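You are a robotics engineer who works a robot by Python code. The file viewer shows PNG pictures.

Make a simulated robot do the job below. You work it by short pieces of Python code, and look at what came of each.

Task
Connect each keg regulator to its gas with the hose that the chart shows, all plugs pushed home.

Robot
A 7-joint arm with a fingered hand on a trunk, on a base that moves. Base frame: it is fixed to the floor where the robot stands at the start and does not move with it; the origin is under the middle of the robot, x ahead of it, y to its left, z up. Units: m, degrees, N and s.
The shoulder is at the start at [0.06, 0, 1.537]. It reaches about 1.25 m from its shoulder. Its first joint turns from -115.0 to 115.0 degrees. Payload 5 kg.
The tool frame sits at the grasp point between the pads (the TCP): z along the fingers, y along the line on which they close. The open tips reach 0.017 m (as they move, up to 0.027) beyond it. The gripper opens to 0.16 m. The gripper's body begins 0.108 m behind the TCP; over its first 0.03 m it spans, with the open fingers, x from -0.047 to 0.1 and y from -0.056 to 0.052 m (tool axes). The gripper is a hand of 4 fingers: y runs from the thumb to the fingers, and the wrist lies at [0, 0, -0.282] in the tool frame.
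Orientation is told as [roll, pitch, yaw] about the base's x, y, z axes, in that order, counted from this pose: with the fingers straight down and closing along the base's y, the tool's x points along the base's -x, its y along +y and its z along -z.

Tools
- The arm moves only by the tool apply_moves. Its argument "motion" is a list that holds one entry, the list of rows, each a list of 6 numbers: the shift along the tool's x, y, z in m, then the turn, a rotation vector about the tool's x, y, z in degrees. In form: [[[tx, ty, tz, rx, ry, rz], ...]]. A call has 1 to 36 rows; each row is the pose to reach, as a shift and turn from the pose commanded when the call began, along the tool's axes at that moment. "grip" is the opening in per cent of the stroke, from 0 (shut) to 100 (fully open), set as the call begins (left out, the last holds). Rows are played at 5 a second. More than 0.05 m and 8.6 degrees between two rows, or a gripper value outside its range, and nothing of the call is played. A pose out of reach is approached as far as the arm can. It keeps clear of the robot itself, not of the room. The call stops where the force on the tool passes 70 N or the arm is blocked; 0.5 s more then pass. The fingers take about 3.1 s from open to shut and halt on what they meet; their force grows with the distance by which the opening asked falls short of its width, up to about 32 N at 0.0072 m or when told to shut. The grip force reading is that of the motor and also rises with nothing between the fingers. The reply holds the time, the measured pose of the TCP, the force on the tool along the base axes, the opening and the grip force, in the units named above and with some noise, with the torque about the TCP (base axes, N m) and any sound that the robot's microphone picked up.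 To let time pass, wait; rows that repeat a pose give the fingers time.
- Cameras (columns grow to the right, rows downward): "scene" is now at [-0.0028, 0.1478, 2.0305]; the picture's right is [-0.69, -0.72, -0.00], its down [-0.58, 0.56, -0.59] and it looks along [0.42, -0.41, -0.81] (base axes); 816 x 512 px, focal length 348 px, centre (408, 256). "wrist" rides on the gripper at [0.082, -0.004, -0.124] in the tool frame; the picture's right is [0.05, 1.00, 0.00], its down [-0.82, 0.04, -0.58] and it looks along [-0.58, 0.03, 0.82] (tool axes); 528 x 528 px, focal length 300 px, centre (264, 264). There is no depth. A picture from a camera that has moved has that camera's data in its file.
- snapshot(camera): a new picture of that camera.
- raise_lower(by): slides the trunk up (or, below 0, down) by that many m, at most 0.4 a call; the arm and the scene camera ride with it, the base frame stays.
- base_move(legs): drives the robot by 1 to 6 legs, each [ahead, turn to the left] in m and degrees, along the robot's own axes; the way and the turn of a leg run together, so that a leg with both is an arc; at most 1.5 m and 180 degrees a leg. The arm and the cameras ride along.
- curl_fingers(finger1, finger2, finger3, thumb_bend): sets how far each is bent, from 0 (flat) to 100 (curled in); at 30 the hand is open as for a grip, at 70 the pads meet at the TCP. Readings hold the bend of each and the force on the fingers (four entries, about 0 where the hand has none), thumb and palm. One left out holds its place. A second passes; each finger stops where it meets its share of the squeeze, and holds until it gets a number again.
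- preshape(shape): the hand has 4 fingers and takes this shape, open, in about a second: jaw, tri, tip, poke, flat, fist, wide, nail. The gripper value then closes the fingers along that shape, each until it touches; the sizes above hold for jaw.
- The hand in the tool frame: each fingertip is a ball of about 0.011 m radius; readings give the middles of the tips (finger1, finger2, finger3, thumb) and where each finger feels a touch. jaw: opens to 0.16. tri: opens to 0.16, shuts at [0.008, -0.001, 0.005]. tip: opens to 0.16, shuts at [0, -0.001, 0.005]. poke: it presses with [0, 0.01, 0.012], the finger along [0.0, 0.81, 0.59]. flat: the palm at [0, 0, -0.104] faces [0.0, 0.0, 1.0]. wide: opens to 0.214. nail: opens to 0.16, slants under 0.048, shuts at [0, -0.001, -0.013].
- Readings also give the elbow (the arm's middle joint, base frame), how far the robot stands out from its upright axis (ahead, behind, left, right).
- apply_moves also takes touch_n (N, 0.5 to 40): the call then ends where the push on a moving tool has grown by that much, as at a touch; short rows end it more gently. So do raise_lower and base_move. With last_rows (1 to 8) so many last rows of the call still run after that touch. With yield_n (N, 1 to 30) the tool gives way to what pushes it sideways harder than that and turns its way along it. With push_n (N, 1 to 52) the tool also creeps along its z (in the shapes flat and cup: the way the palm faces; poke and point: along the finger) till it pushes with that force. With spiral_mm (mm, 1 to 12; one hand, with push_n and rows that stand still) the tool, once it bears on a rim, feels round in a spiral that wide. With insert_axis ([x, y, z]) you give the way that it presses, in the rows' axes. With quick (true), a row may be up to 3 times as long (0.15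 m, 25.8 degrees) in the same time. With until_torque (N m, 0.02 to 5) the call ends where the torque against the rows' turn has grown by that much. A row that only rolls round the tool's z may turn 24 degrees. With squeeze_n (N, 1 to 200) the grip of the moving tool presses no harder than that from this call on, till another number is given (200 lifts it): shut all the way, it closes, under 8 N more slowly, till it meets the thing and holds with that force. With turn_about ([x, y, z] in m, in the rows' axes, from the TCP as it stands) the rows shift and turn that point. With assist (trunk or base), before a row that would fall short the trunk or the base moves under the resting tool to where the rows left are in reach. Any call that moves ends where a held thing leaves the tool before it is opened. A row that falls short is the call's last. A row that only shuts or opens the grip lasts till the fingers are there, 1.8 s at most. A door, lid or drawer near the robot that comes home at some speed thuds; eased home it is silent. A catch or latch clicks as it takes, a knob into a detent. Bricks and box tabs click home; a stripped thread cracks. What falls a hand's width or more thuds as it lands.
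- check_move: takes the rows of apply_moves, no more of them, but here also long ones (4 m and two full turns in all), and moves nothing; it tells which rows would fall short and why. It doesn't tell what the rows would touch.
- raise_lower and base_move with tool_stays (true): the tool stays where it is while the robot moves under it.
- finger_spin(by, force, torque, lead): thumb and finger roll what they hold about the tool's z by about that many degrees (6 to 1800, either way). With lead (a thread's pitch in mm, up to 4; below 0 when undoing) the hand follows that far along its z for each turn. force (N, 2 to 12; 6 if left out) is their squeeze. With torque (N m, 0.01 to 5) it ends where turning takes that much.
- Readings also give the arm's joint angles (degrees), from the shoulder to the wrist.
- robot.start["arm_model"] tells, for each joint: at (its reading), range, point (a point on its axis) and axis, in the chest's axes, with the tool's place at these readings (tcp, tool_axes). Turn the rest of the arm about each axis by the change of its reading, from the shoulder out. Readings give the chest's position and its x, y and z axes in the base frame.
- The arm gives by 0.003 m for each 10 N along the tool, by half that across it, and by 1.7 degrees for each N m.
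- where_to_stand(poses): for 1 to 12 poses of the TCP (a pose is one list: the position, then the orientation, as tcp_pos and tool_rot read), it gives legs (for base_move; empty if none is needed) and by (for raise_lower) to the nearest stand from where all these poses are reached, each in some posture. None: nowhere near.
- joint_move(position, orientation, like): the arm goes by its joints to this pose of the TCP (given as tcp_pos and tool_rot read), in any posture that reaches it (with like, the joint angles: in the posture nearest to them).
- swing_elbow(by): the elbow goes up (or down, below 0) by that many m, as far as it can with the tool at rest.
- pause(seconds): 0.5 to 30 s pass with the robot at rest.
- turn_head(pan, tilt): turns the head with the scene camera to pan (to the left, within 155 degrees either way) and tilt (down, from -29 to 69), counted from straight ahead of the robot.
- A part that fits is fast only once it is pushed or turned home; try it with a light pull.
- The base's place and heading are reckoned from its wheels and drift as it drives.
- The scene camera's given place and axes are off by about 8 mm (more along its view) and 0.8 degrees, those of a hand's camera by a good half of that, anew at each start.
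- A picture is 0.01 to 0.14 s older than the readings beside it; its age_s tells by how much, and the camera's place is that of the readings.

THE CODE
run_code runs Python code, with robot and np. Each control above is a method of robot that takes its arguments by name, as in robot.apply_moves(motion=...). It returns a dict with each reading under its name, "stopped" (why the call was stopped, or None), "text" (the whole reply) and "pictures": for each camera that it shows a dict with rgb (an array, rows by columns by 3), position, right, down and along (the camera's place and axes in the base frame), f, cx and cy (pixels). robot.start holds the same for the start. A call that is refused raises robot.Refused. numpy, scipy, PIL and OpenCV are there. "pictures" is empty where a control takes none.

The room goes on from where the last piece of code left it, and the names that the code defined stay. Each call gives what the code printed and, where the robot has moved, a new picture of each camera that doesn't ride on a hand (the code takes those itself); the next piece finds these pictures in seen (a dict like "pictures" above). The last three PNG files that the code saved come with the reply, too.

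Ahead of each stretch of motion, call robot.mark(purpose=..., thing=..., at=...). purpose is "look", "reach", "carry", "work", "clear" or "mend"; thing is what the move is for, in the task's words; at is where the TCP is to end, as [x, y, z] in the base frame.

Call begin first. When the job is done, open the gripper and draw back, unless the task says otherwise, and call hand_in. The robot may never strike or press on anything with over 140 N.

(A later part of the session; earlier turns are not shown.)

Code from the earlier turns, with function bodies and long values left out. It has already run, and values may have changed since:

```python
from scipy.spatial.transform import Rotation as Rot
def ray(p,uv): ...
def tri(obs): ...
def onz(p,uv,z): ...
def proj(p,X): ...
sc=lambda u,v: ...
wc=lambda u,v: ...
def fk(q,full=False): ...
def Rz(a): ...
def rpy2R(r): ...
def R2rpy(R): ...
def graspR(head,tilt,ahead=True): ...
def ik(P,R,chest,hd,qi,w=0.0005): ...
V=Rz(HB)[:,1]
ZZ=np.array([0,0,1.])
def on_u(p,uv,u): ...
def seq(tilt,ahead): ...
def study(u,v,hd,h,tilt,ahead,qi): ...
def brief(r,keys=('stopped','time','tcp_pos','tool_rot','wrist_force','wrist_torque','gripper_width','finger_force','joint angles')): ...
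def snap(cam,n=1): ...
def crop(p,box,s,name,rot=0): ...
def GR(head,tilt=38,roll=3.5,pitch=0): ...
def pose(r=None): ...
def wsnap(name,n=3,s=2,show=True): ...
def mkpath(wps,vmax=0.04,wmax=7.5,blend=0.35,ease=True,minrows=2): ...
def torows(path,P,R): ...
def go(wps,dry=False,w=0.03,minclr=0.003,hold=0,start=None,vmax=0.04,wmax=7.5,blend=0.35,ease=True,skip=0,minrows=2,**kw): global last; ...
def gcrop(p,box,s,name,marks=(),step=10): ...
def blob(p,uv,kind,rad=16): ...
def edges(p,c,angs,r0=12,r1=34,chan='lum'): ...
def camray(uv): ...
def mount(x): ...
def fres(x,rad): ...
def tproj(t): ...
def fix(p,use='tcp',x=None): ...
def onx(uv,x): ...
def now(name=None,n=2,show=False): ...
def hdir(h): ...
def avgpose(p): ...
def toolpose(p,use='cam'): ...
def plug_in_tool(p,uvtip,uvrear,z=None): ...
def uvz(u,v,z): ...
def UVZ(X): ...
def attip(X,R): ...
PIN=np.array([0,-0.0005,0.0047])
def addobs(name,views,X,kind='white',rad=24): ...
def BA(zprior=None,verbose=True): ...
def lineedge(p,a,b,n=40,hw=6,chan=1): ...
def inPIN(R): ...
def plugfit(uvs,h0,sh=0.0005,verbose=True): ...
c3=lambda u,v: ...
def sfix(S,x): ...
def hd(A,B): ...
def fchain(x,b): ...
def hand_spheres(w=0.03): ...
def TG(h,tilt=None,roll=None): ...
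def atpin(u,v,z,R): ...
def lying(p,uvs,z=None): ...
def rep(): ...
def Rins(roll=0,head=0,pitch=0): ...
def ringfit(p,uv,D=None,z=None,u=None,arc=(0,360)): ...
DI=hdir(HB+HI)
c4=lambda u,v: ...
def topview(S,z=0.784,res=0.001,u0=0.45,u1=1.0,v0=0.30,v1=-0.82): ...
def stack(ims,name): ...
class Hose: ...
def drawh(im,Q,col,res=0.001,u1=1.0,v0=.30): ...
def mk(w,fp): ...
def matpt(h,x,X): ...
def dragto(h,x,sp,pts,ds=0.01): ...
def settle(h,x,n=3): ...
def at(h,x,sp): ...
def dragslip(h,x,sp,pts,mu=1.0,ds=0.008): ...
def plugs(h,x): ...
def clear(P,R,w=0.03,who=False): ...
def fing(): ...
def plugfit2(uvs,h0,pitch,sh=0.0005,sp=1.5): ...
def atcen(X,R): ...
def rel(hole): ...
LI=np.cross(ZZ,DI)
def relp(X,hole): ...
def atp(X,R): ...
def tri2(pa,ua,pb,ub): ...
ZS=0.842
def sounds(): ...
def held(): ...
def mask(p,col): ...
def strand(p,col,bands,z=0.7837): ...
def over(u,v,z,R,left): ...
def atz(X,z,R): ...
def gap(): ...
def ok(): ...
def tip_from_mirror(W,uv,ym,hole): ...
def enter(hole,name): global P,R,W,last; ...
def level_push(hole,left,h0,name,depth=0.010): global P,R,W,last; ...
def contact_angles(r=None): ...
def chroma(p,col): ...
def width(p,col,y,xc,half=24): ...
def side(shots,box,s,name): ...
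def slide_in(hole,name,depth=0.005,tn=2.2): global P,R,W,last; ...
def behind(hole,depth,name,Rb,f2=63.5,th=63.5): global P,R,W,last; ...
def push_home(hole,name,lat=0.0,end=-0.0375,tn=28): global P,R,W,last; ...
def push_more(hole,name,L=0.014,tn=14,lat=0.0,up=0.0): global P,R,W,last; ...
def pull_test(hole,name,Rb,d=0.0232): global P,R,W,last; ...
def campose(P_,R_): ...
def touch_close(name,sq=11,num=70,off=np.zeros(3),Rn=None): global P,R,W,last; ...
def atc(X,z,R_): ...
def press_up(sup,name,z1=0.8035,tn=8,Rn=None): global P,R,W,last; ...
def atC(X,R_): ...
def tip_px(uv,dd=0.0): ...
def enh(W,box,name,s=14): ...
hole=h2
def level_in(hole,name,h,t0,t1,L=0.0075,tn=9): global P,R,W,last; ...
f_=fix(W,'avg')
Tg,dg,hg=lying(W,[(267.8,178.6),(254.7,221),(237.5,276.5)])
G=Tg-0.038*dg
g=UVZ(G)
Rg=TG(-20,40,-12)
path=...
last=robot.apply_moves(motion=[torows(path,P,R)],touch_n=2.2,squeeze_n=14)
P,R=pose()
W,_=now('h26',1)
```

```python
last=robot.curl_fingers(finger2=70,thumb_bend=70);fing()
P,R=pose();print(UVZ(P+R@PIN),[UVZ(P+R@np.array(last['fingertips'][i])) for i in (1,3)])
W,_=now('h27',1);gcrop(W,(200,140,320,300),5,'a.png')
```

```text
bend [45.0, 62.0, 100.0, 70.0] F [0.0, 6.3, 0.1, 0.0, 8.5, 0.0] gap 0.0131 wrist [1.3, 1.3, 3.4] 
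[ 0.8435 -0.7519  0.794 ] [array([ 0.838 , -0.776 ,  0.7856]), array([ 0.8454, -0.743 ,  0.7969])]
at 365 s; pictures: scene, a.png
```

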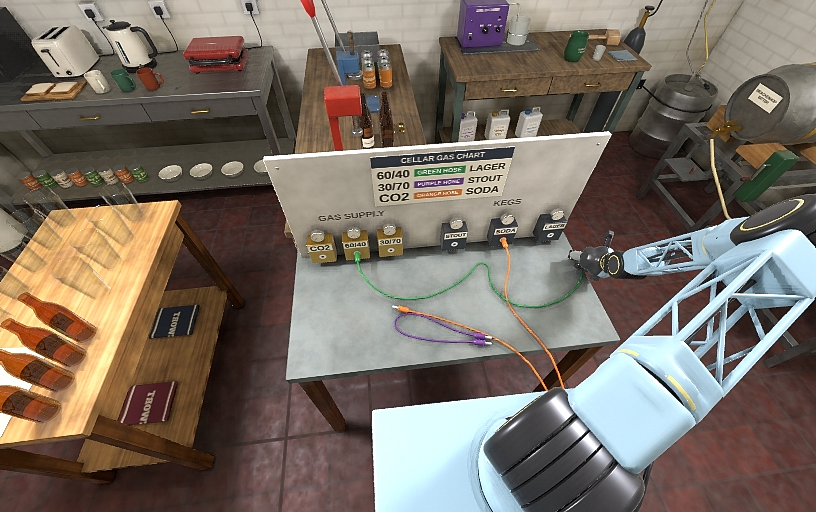

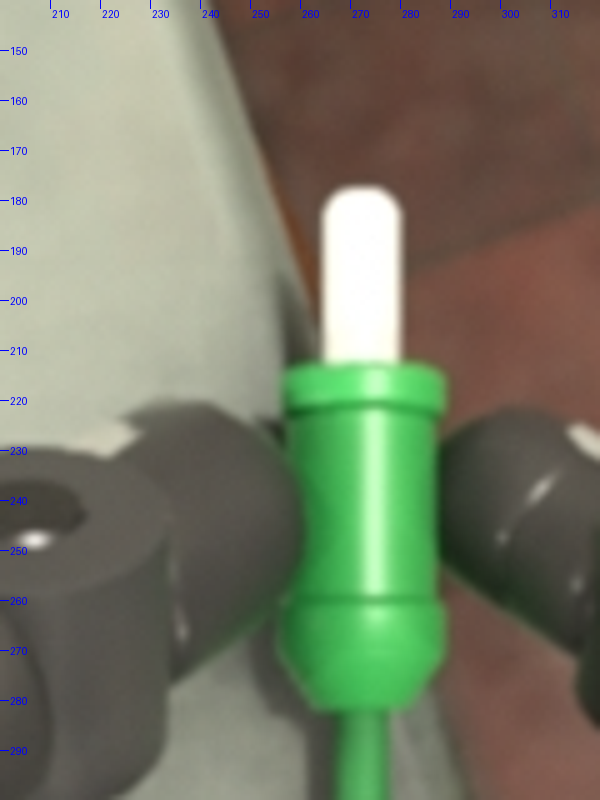

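```python
P,R=pose();f_=fix(W,'avg')
CEN=(np.array(last['fingertips'][1])+np.array(last['fingertips'][3]))/2;print(CEN)
Rl=TG(-5,38,-0.5);c=P+R@CEN
wps=[atC(c+0.02*ZZ+0.006*V,TG(-19,40,-10)),atC(uvz(0.845,-0.70,0.835),TG(-10,39,-3)),atC(hole-0.053*DI-0.002*ZZ,Rl)]
robot.mark(purpose='carry',thing='green hose plug to the LAGER socket',at=[float(x) for x in wps[-1][0]])
go(wps,start=(P,R),vmax=0.016,wmax=4,w=0.016);fing()
W,_=now('h28',2,True);gcrop(W,(205,100,325,300),5,'a.png')
P,R=pose();print(relp(P+R@CEN,hole))
```

```text
[0.     0.0076 0.0062]
10 rows, clearance {'table': 0.0032, 'board/blocks': 0.0225}
{'stopped': None, 'time': 366.9, 'tcp_pos': [0.717, -0.8137, 0.8431], 'tool_rot': [-0.7, 37.9, 162.8], 'wrist_force': [0.3, -0.1, -1.6], 'wrist_torque': [0.01, 0.0, -0.02], 'gripper_width': 0.0602, 'finger_force': 7.0, 'joint angles': [48.5, 64.9, 13.8, 97.9, -45.9, -16.4, 96.9]}
bend [45.0, 61.0, 100.0, 71.0] F [0.0, 6.6, 0.0, 0.0, 6.4, 0.0] gap 0.0119 wrist [0.3, -0.1, -1.6] 
[-0.0521  0.     -0.0038]
at 367 s; pictures: scene, w.png, a.png
```

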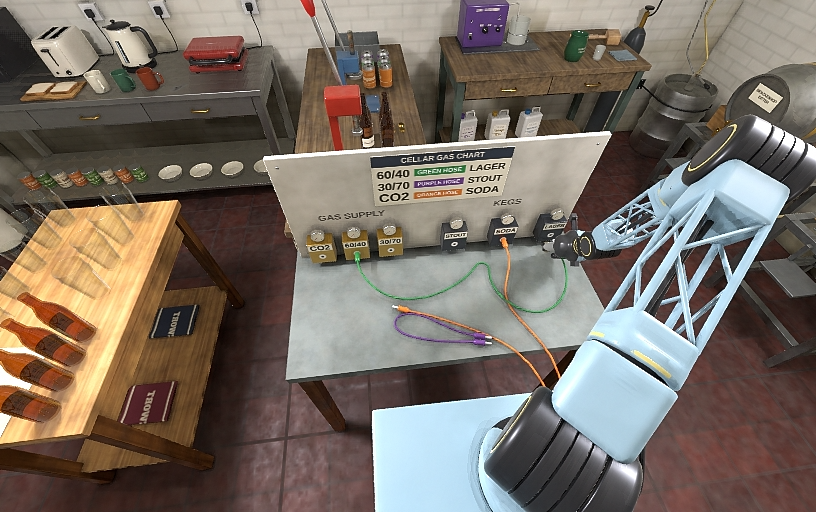

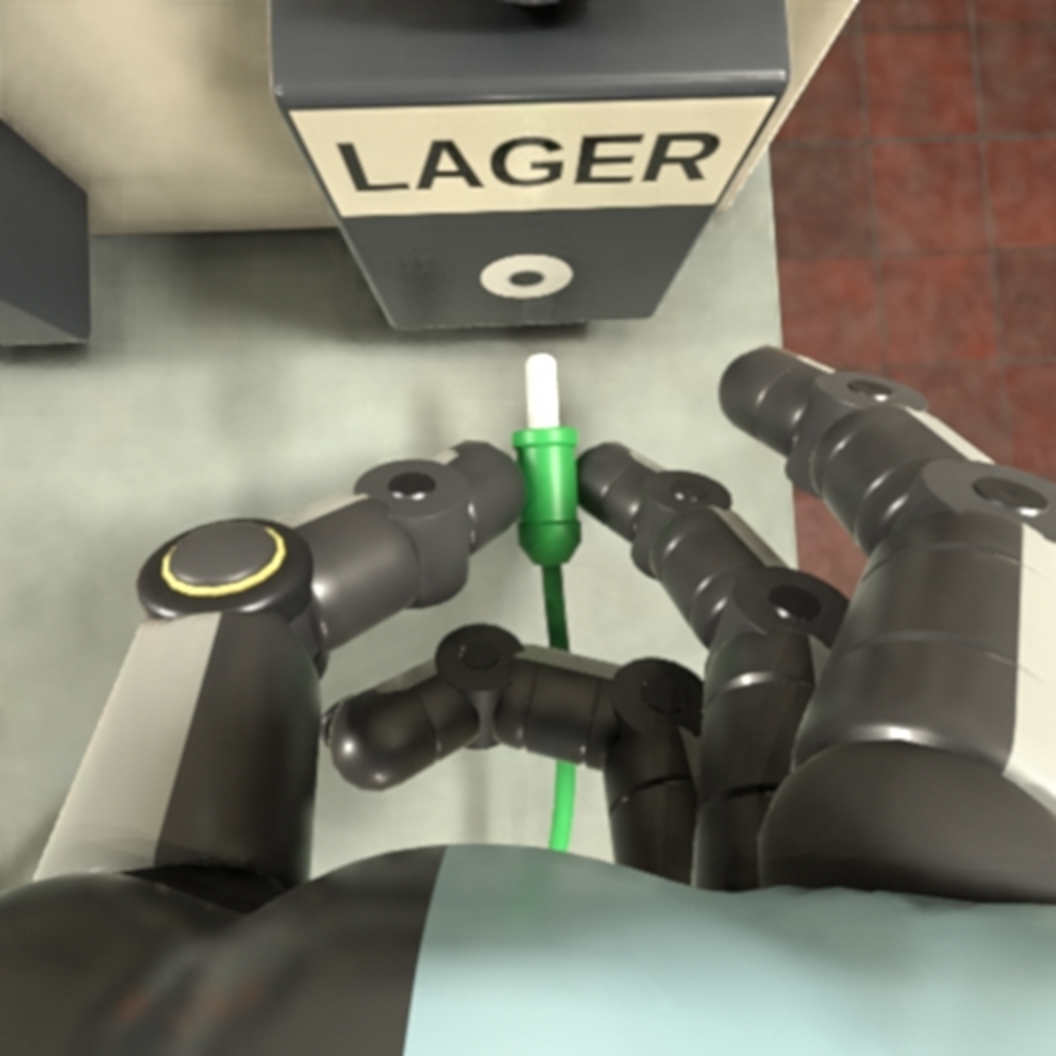

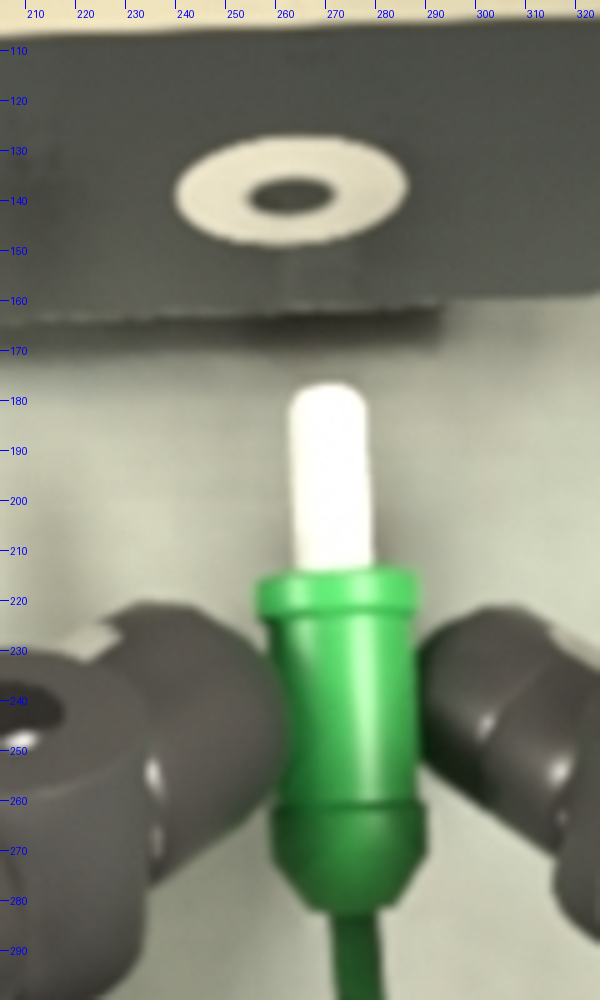

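```python
f_=fix(W,'avg');P,R=pose()
h2=onz(f_,(263.2,139.1),ZS);print(relp(h2,hole));hole=h2
TOFF=np.array([0.0309,0.0008,0.0224])-tip_px((261.2,171.2))
TIPt=tip_px((270.5,176.5),0.004)+TOFF;print(TIPt,relp(P+R@TIPt,hole),relp(P+R@PIN,hole))
tp=onz(f_,(270.5,176.5),(P+R@TIPt)[2]);rr=onz(f_,(275.7,282.5),(P+R@TIPt)[2]-0.004);print(hd(tp,rr))
def to_mouth(hole,R1,name):
    global last,P,R,W,f_
    P,R=pose()
    go([attip(hole-0.0045*DI,R1)],start=(P,R),vmax=0.005,wmax=2.0,w=0.016,minclr=-0.002,ease=False);fing()
    P,R=pose();print('tip',relp(P+R@TIPt,hole),'pinch',relp(P+R@PIN,hole))
    W,st=now(name,4);f_=fix(W,'avg')
    gcrop(W,(215,120,325,300),6,'a.png',step=5)
to_mouth(hole,TG(-5,36,-0.5),'h29')
```

```text
[0.0009 0.     0.    ]
[0.0277 0.0058 0.0248] [-0.0197 -0.0016 -0.0015] [-0.0531  0.0082 -0.0026]
1.0
4 rows, clearance {'table': 0.0458, 'board/blocks': 0.0069}
{'stopped': None, 'time': 368.7, 'tcp_pos': [0.7312, -0.8165, 0.8463], 'tool_rot': [-0.3, 36.0, 163.5], 'wrist_force': [0.2, 0.0, -0.6], 'wrist_torque': [0.03, -0.02, -0.01], 'gripper_width': 0.0602, 'finger_force': 6.4, 'joint angles': [48.6, 65.3, 15.9, 95.4, -47.1, -11.6, 97.7]}
bend [45.0, 61.0, 100.0, 71.0] F [0.1, 6.5, 0.0, 0.1, 6.5, 0.0] gap 0.0119 wrist [0.2, 0.0, -0.6] 
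tip [-0.0053 -0.0014  0.0005] pinch [-0.0387  0.0081  0.0005]
at 369 s; pictures: scene, a.png
```

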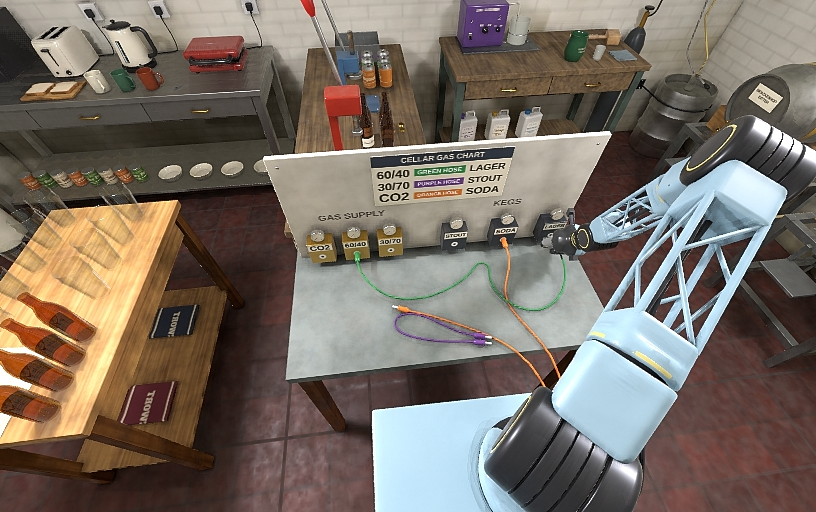

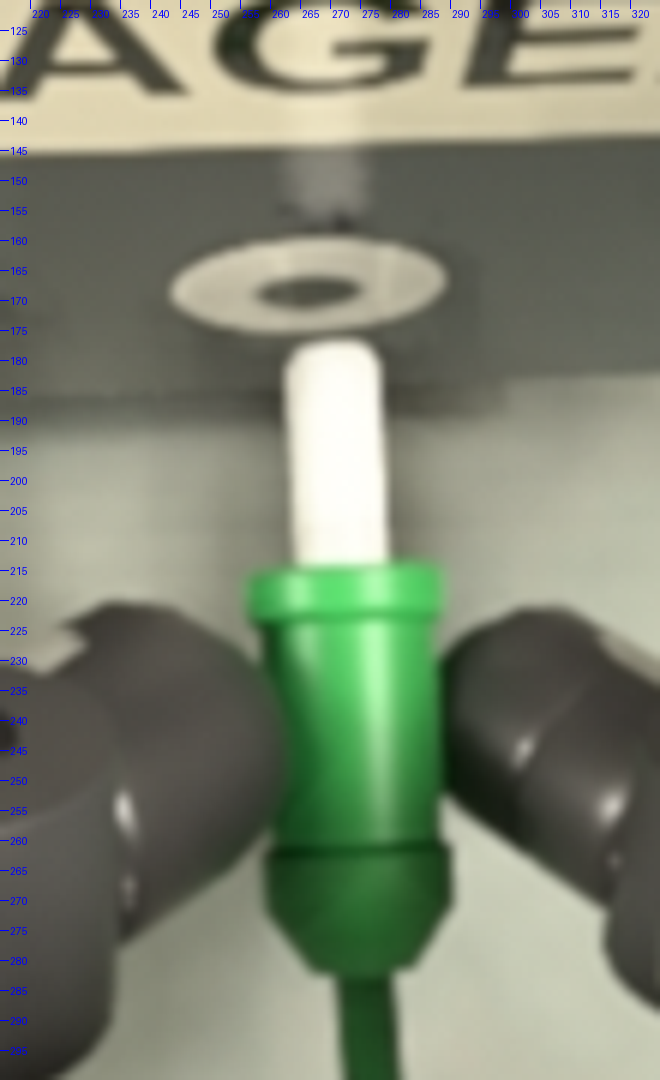

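```python
def aim_slide(ring,tip_uv,ym,name,depth=0.005,tn=3):
    global hole,TIPt,P,R
    h2=onz(f_,ring,ZS);print('hole moved',relp(h2,hole));hole=h2
    e=relp(tip_from_mirror(W,tip_uv,ym,hole),hole)
    P,R=pose();e0=relp(P+R@TIPt,hole);zc=0.7*(e[2]-0.0034)+0.3*e0[2];print('mirror',e,'prior',e0,zc)
    assert abs(zc)<0.003
    tip=hole+(e[0]+0.0005)*DI+e[1]*LI+zc*ZZ;TIPt=R.T@(tip-P)
    slide_in(hole,name,depth=depth,tn=tn)
aim_slide((266.3,168.6),(270.5,176.5),155.5,'h30')
```

```text
hole moved [-0.0007  0.0001  0.    ]
mirror [-0.0054 -0.0018  0.0038] prior [-0.0046 -0.0016  0.0005] 0.00043000000000000004
None
bend [45.0, 61.0, 100.0, 71.0] F [0.1, 6.7, 0.1, 0.0, 5.8, 0.0] gap 0.0128 wrist [-0.7, -0.8, -0.4] 
tip [ 0.0056  0.0014 -0.0005] pinch [-0.0276  0.0112 -0.0004]
at 371 s; pictures: scene, b.png
```

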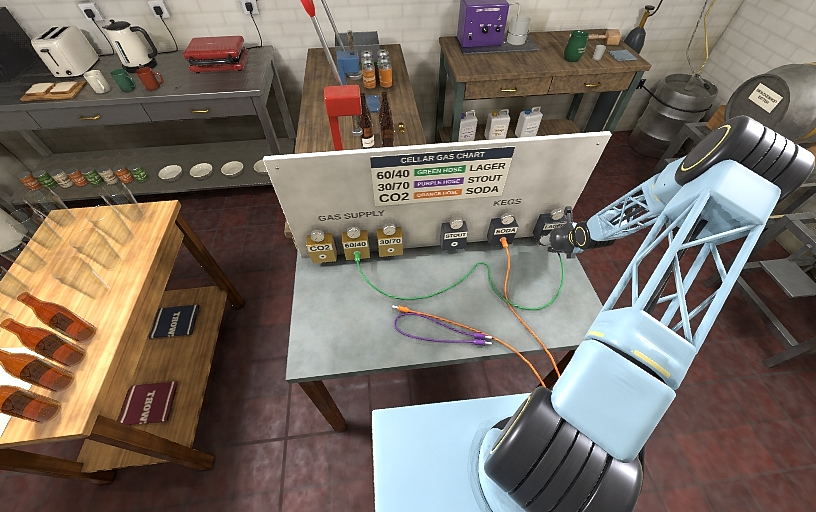

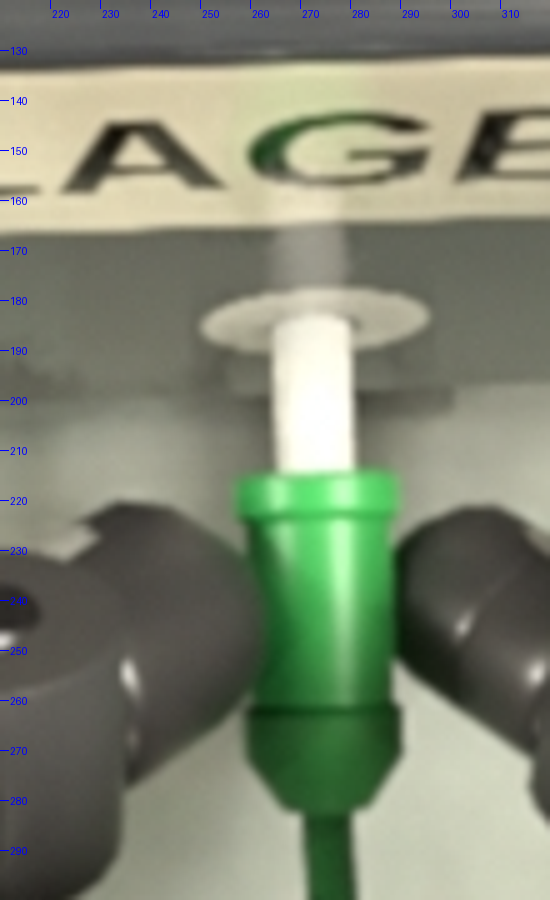

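```python
def level_in(hole,name,h,t0,t1,L=0.0075,tn=9,kl=0.0,mc=-0.003):
    global last,P,R,W
    P,R=pose();e=relp(P+R@TIPt,hole);tipc=hole+e[0]*DI+kl*e[1]*LI+0.5*e[2]*ZZ
    steps=[(0.0005,t0+(t1-t0)*.45),(0.0015,t0+(t1-t0)*.9)]+[(d,t1) for d in np.linspace(0.003,L,3)]
    path=[attip(tipc+d*DI,TG(h,t,-0.5)) for d,t in steps]
    c=min(clear(p_,r_,0.016)['board/blocks'] for p_,r_ in path);print('clearance',c);assert c>mc
    robot.mark(purpose='work',thing='plug into its socket',at=[float(x) for x in path[-1][0]])
    last=robot.apply_moves(motion=[torows(path,P,R)],touch_n=tn);print(last['stopped'],sounds());fing()
    P,R=pose();print('tip',relp(P+R@TIPt,hole),'pinch',relp(P+R@PIN,hole))
    W,_=now(name,2,True);gcrop(W,(200,130,320,310),5,'b.png')
level_in(hole,'h31',-6.5,36,34.5,L=0.007,tn=9,mc=-0.004)
```

```text
clearance -0.0022478140918610993
None []
bend [45.0, 61.0, 100.0, 71.0] F [0.0, 6.8, 0.1, 0.1, 6.9, 0.0] gap 0.0128 wrist [-6.2, 0.3, -0.8] 
tip [ 0.0095 -0.0003 -0.    ] pinch [-0.0233  0.0106  0.0007]
at 373 s; pictures: scene, w.png, b.png
```

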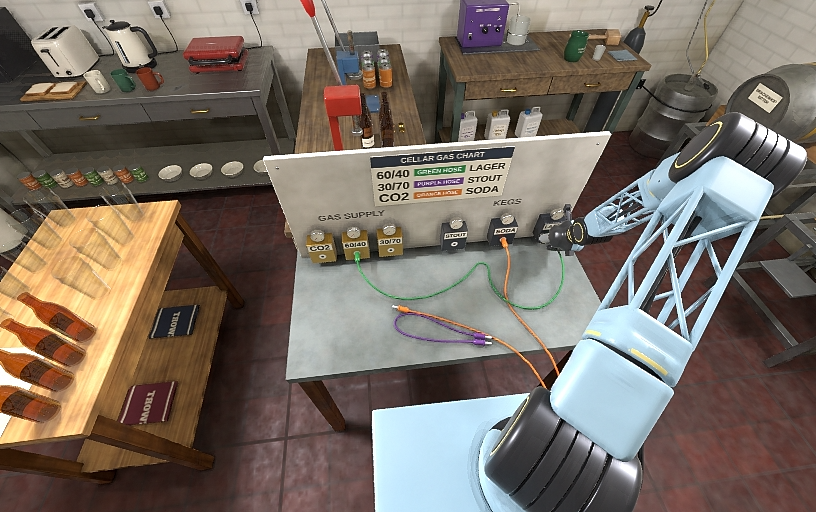

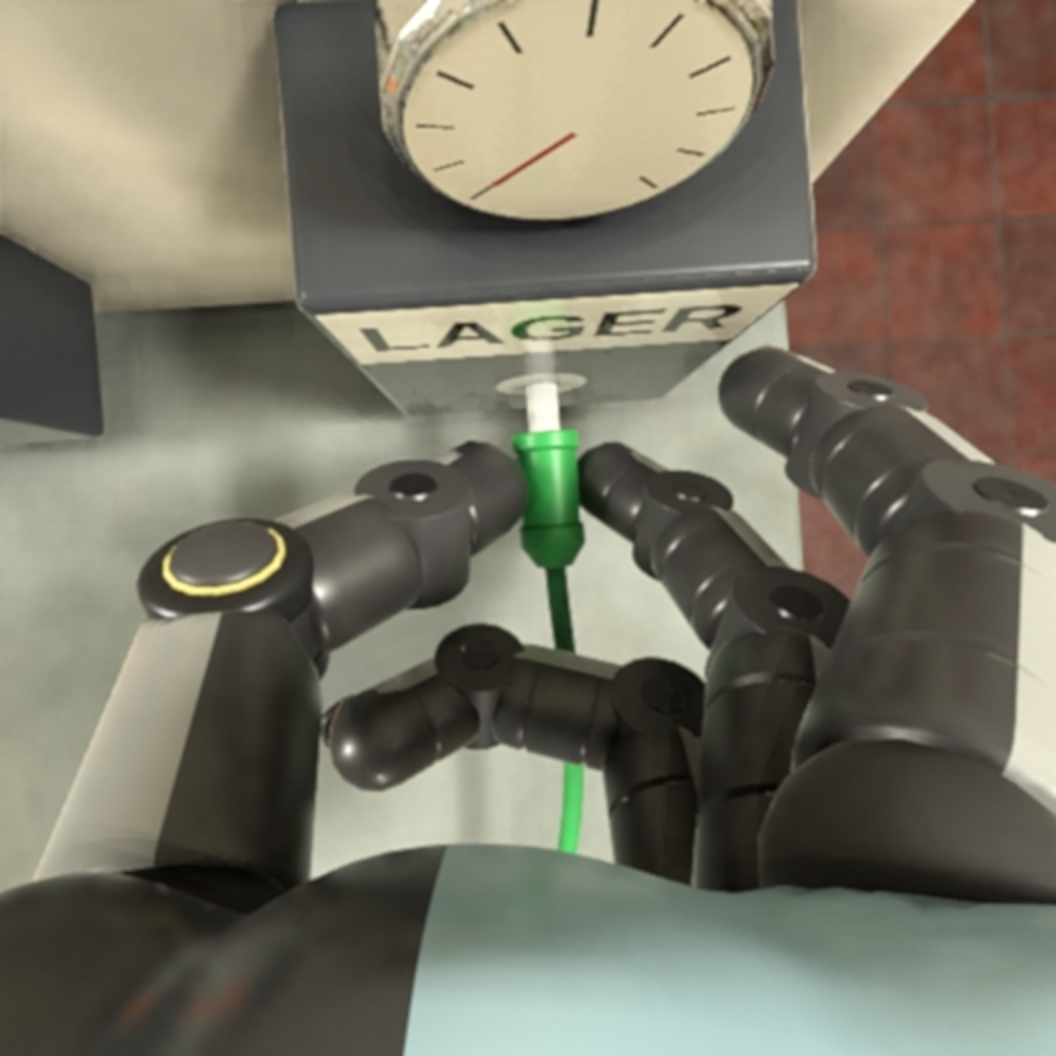

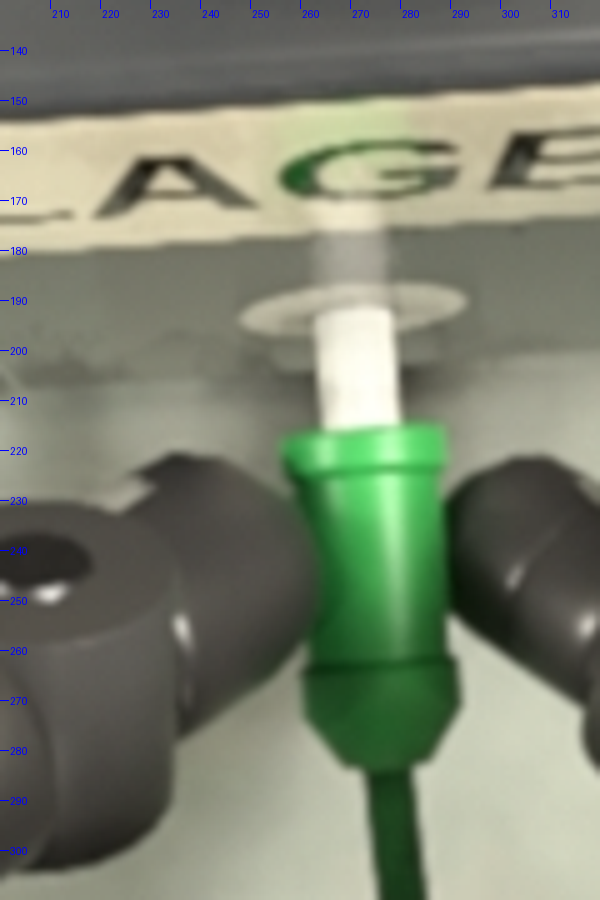

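```python
def push_deeper(hole,name,L=0.007,tn=6.5,sq=30):
    global last,P,R,W
    P,R=pose();n=int(np.ceil(L/0.0015))
    path=[(P,R)]+[(P+L*k/n*DI,R) for k in range(1,n+1)]
    last=robot.apply_moves(motion=[torows(path,P,R)],touch_n=tn,squeeze_n=sq);print(last['stopped'],sounds());fing()
    P,R=pose();print('pinch',relp(P+R@PIN,hole))
    W,_=now(name,1);gcrop(W,(200,130,320,310),5,'b.png')
push_deeper(hole,'h32')
```

```text
stopped in row 3: the held thing left the tool; the commanded pose is now the measured one []
bend [45.0, 63.0, 100.0, 70.0] F [0.0, 4.1, 0.0, 0.0, 1.5, 0.0] gap 0.0159 wrist [-0.8, -2.7, -0.1] 
pinch [-0.0212  0.0091  0.0006]
at 374 s; pictures: scene, b.png
```

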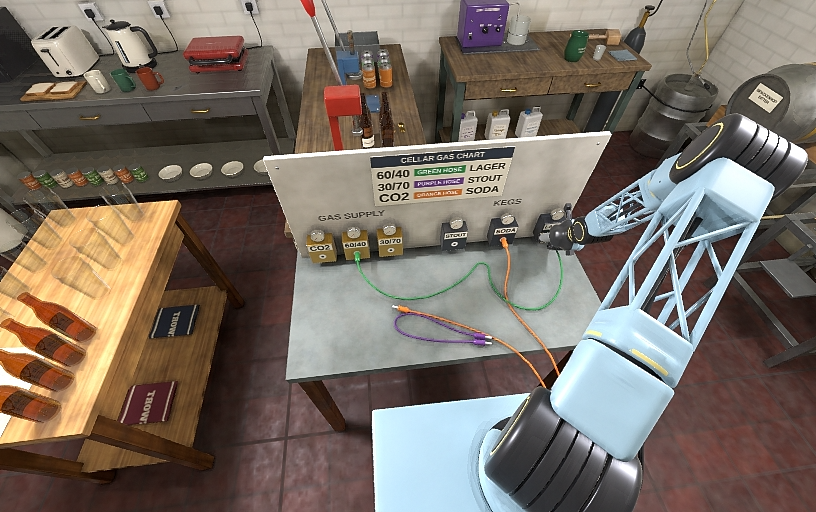

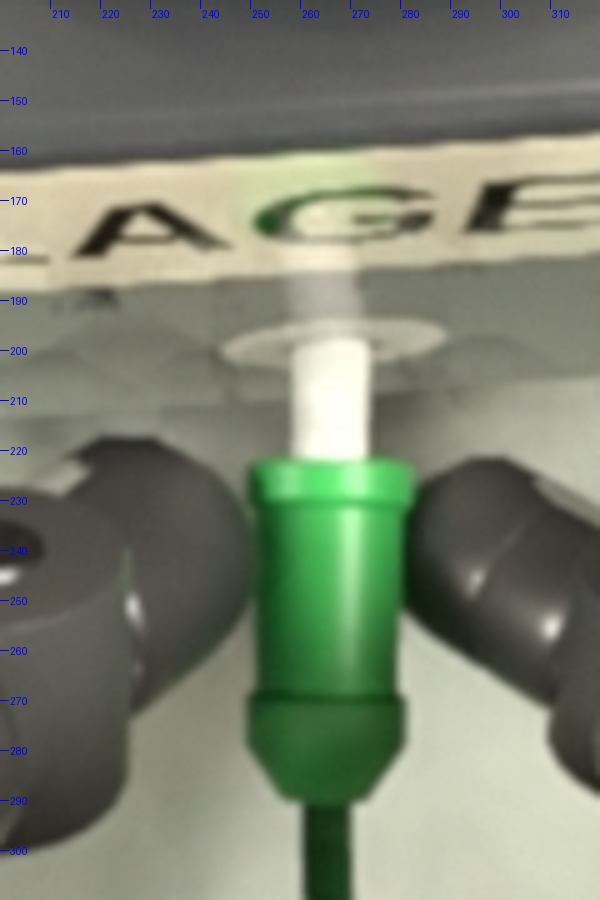

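```python
P,R=pose()
path=[(P-k*0.001*LI,R) for k in range(1,7)]
last=robot.apply_moves(motion=[torows(path,P,R)],touch_n=8);print(last['stopped'],sounds());fing()
P,R=pose();print('pinch',relp(P+R@PIN,hole))
W,_=now('h33',1);gcrop(W,(200,130,320,310),5,'b.png')
```

```text
None []
bend [45.0, 64.0, 100.0, 69.0] F [0.1, 2.1, 0.0, 0.0, 3.2, 0.0] gap 0.014 wrist [-1.0, 0.8, -0.3] 
pinch [-0.022   0.0036  0.0001]
at 376 s; pictures: scene, b.png
```

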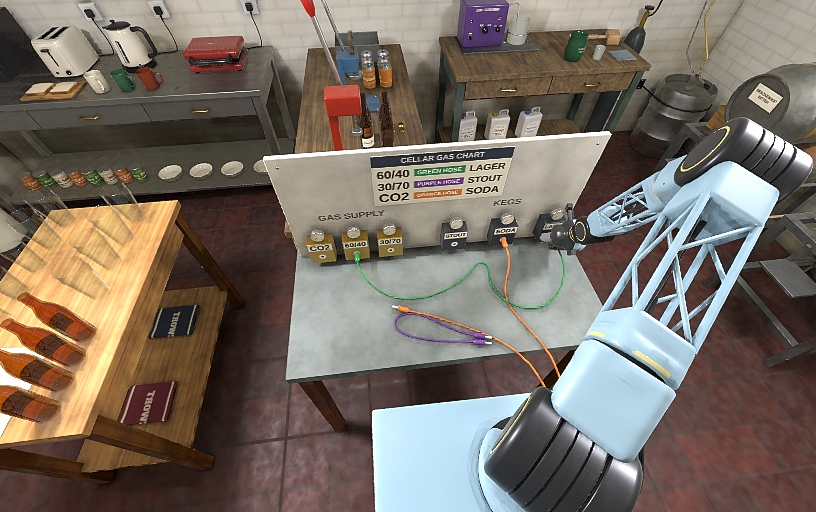

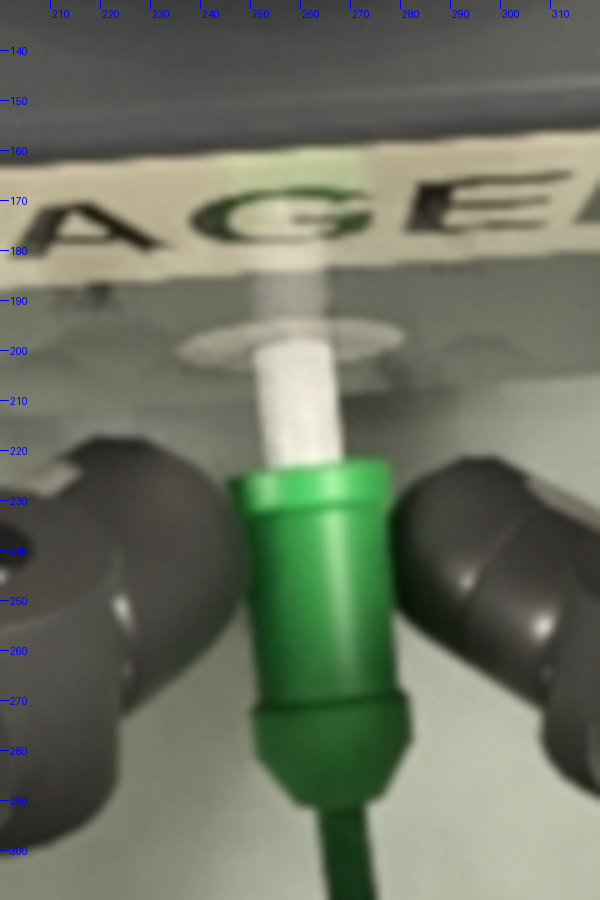

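```python
last=robot.curl_fingers(finger2=68,thumb_bend=69.5);fing()
P,R=pose();print('pinch',relp(P+R@PIN,hole))
W,_=now('h34',1);gcrop(W,(200,130,320,310),5,'a.png')
F=last['finger forces']
if min(F[1],F[4])>7:
    n=7;path=[(P+0.0015*k*DI,R) for k in range(1,n+1)]
    last=robot.apply_moves(motion=[torows(path,P,R)],touch_n=11);print(last['stopped'],sounds());fing()
    P,R=pose();print('pinch',relp(P+R@PIN,hole))
    W,_=now('h35',1);gcrop(W,(200,130,320,310),5,'b.png')
```

```text
bend [45.0, 64.0, 100.0, 70.0] F [0.1, 5.3, 0.0, 0.0, 8.1, 0.0] gap 0.0139 wrist [-0.6, 2.1, -0.6] 
pinch [-0.0209  0.0039  0.0001]
at 377 s; pictures: scene, a.png
```

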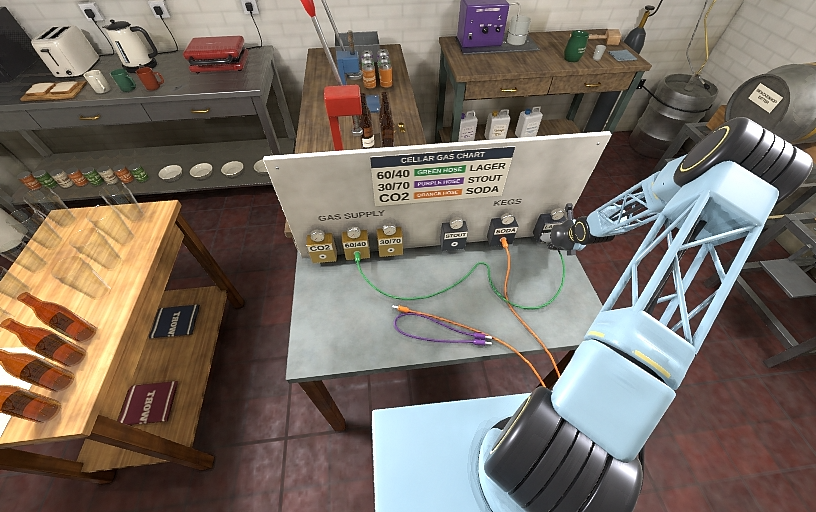

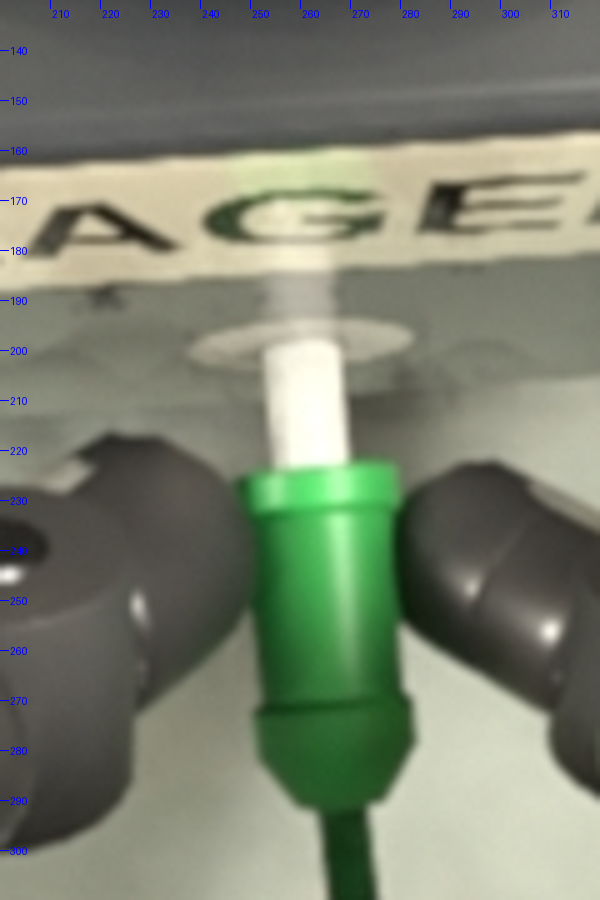

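```python
last=robot.curl_fingers(finger2=71,thumb_bend=71);fing()
P,R=pose();print('pinch',relp(P+R@PIN,hole))
W,_=now('h34',1);gcrop(W,(200,130,320,310),5,'a.png')
F=last['finger forces']
if min(F[1],F[4])>8:
    n=7;path=[(P+0.0015*k*DI,R) for k in range(1,n+1)]
    last=robot.apply_moves(motion=[torows(path,P,R)],touch_n=11);print(last['stopped'],sounds());fing()
    P,R=pose();print('pinch',relp(P+R@PIN,hole))
    W,_=now('h35',1);gcrop(W,(200,130,320,310),5,'b.png')
```

```text
bend [45.0, 63.0, 100.0, 69.0] F [0.1, 10.7, 0.0, 0.0, 14.0, 0.1] gap 0.0118 wrist [2.1, 2.4, -0.3] 
pinch [-0.0186  0.0036  0.    ]
stopped in row 6: the force on the tool changed by as much as was asked; the commanded pose now lies on the row's line, as far along as the tool got []
bend [45.0, 62.0, 100.0, 69.0] F [0.0, 11.3, 0.1, 0.1, 14.8, 0.0] gap 0.0126 wrist [-3.7, 3.9, -1.7] 
pinch [-0.0187  0.006   0.0002]
at 379 s; pictures: scene, a.png, b.png
```

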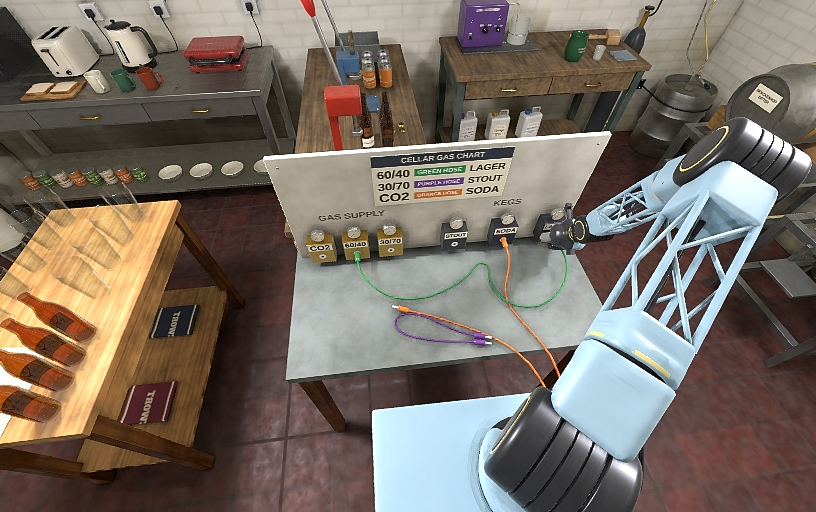

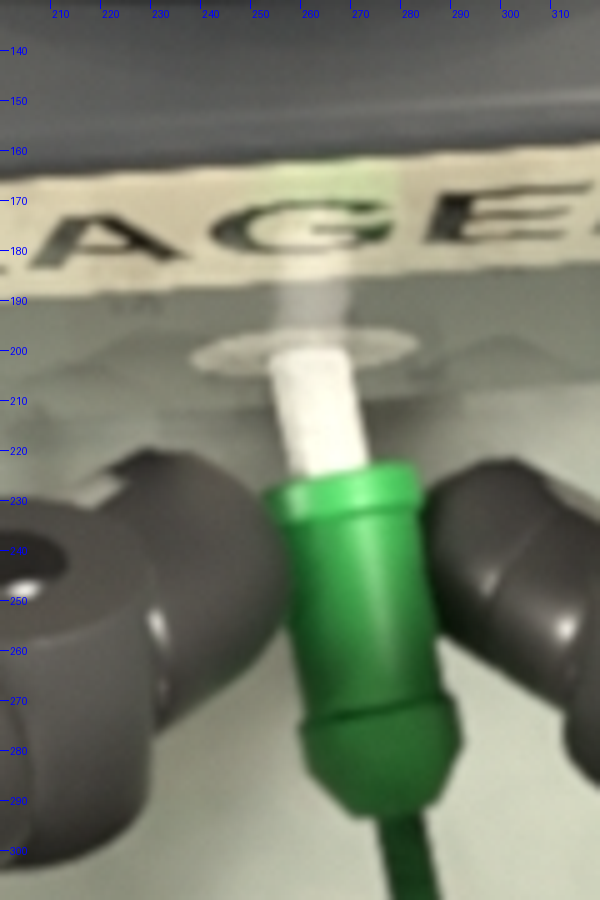

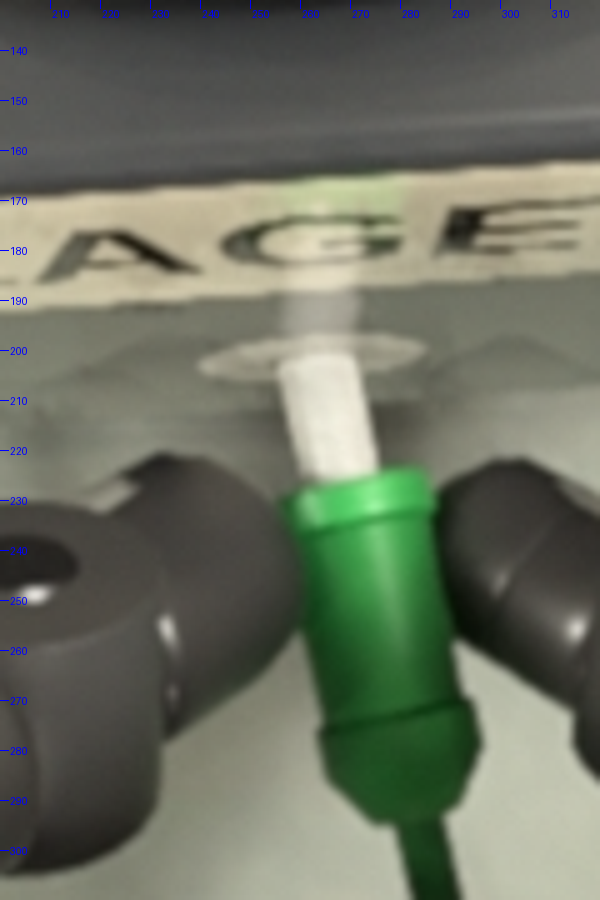

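```python
P,R=pose()
path=[(P+k*0.0014*LI,R) for k in range(1,5)]
last=robot.apply_moves(motion=[torows(path+[path[-1]],P,R)]);print(last['stopped'],sounds());fing()
def fsock():
    F=np.array(last.get('mean force') or last['wrist_force']);return np.round([F@DI,F@LI,F[2]],1)
P,R=pose();print('pinch',relp(P+R@PIN,hole),fsock())
W,_=now('h36',1,True);gcrop(W,(200,130,320,310),5,'b.png')
```

```text
None []
bend [45.0, 61.0, 100.0, 70.0] F [0.1, 11.7, 0.1, 0.1, 11.4, 0.0] gap 0.0124 wrist [-3.1, 0.4, -1.3] 
pinch [-0.0192  0.0068  0.    ] [-3.1 -0.2 -1.3]
at 380 s; pictures: scene, w.png, b.png
```

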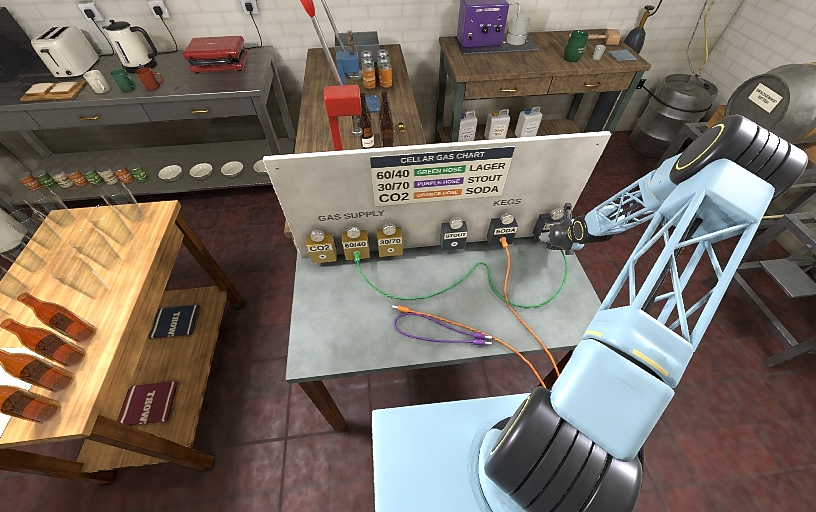

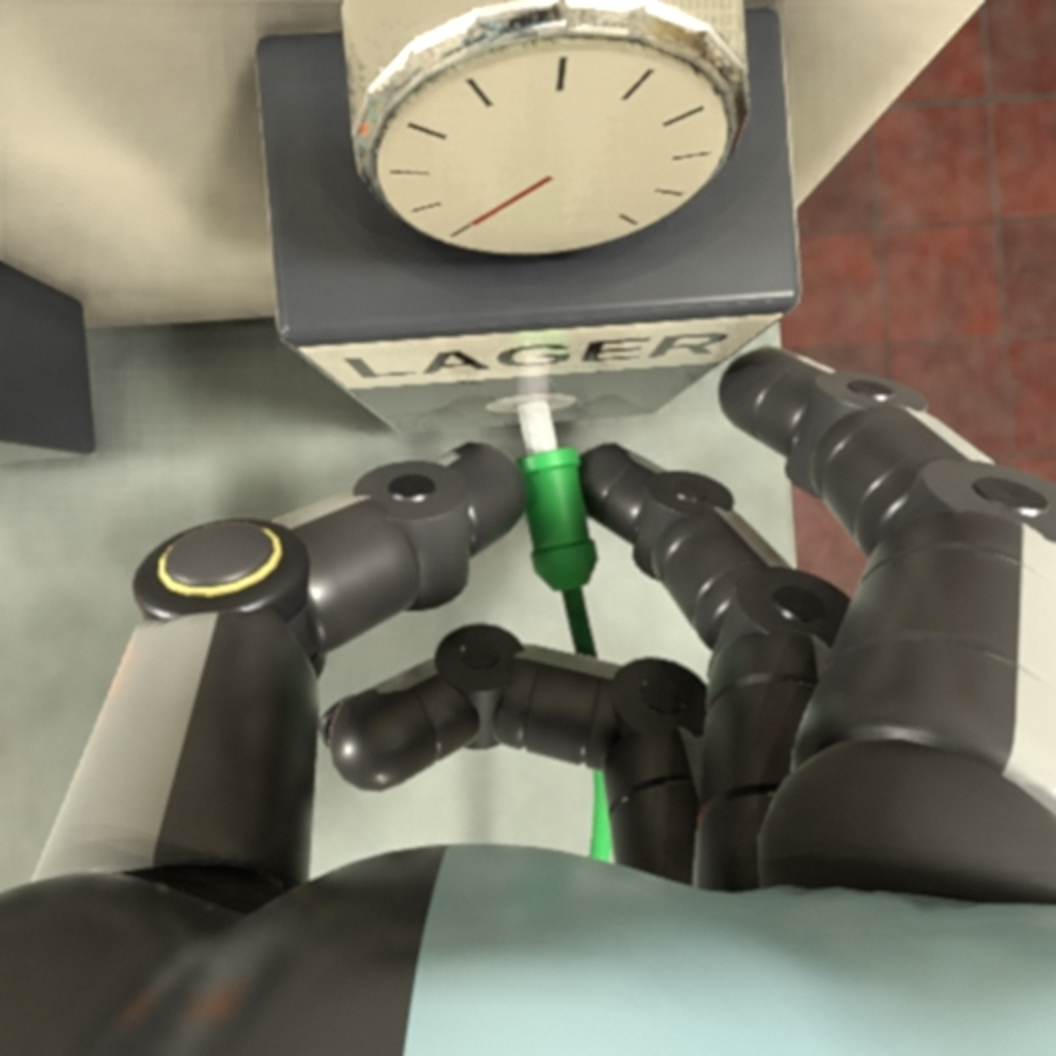

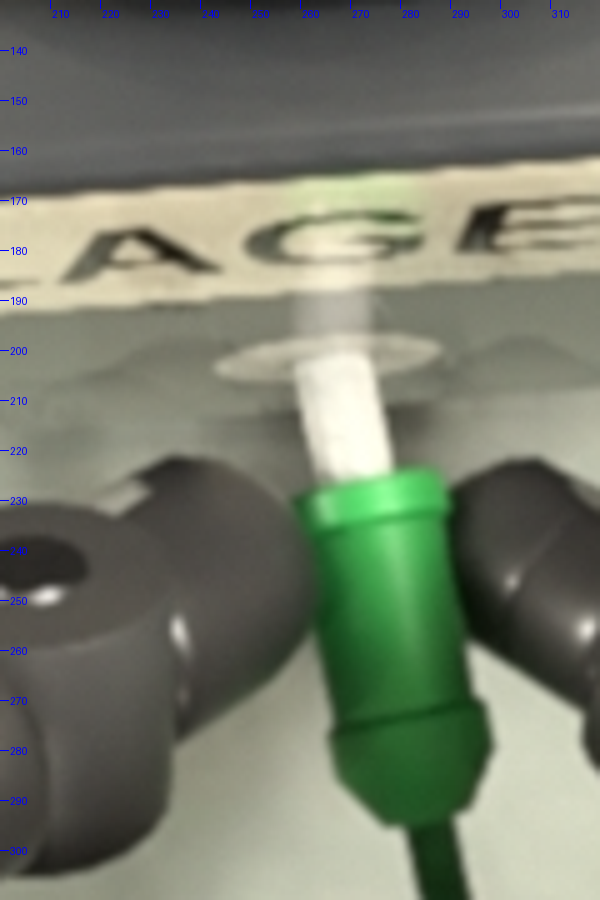

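```python
P,R=pose();piv=hole+0.002*DI
def yawed(a,P=P,R=R):
    Q=Rot.from_rotvec(np.radians(a)*ZZ).as_matrix();return (piv+Q@(P-piv),Q@R)
path=[yawed(a) for a in (-2.4,-4.8,-7.2)]
last=robot.apply_moves(motion=[torows(path+[path[-1]],P,R)]);print(last['stopped'],sounds());fing()
P,R=pose();print('pinch',relp(P+R@PIN,hole),fsock())
W,_=now('h37',1);gcrop(W,(200,130,320,310),5,'a.png')
```

```text
None []
bend [45.0, 61.0, 100.0, 71.0] F [0.0, 12.0, 0.0, 0.0, 12.3, 0.0] gap 0.0117 wrist [0.1, 1.0, -2.2] 
pinch [-0.0165  0.0103  0.0012] [-0.1  1.  -2.2]
at 381 s; pictures: scene, a.png
```

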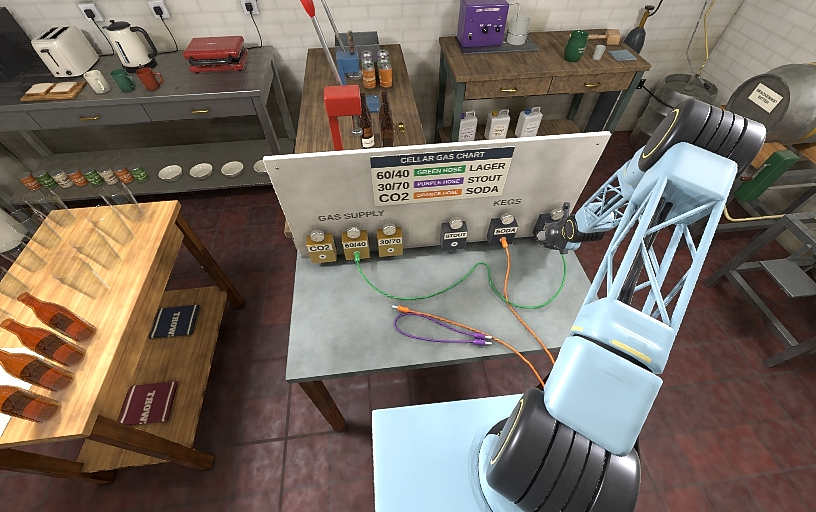

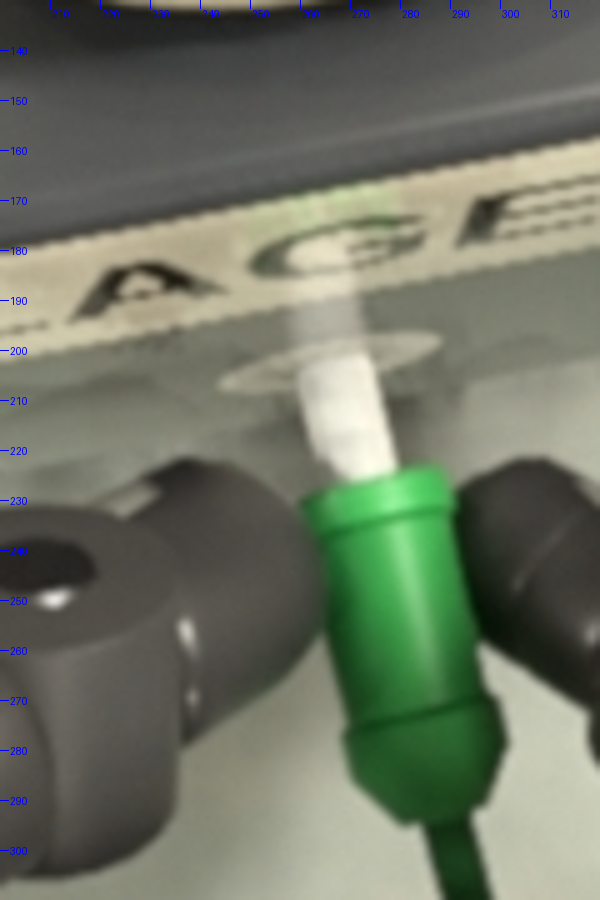

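```python
P,R=pose()
path=[(P+0.0015*k*DI-0.0006*ZZ+0.0005*LI,R) for k in range(1,8)]
last=robot.apply_moves(motion=[torows(path,P,R)],touch_n=12);print(last['stopped'],sounds());fing()
P,R=pose();print('pinch',relp(P+R@PIN,hole),fsock())
W,_=now('h38',1);gcrop(W,(200,130,320,310),5,'a.png')
```

```text
None []
bend [45.0, 60.0, 100.0, 71.0] F [0.1, 12.5, 0.1, 0.0, 13.1, 0.1] gap 0.0123 wrist [-7.6, 2.6, -3.7] 
pinch [-0.011   0.0114  0.0001] [-8.   1.1 -3.7]
at 383 s; pictures: scene, a.png
```

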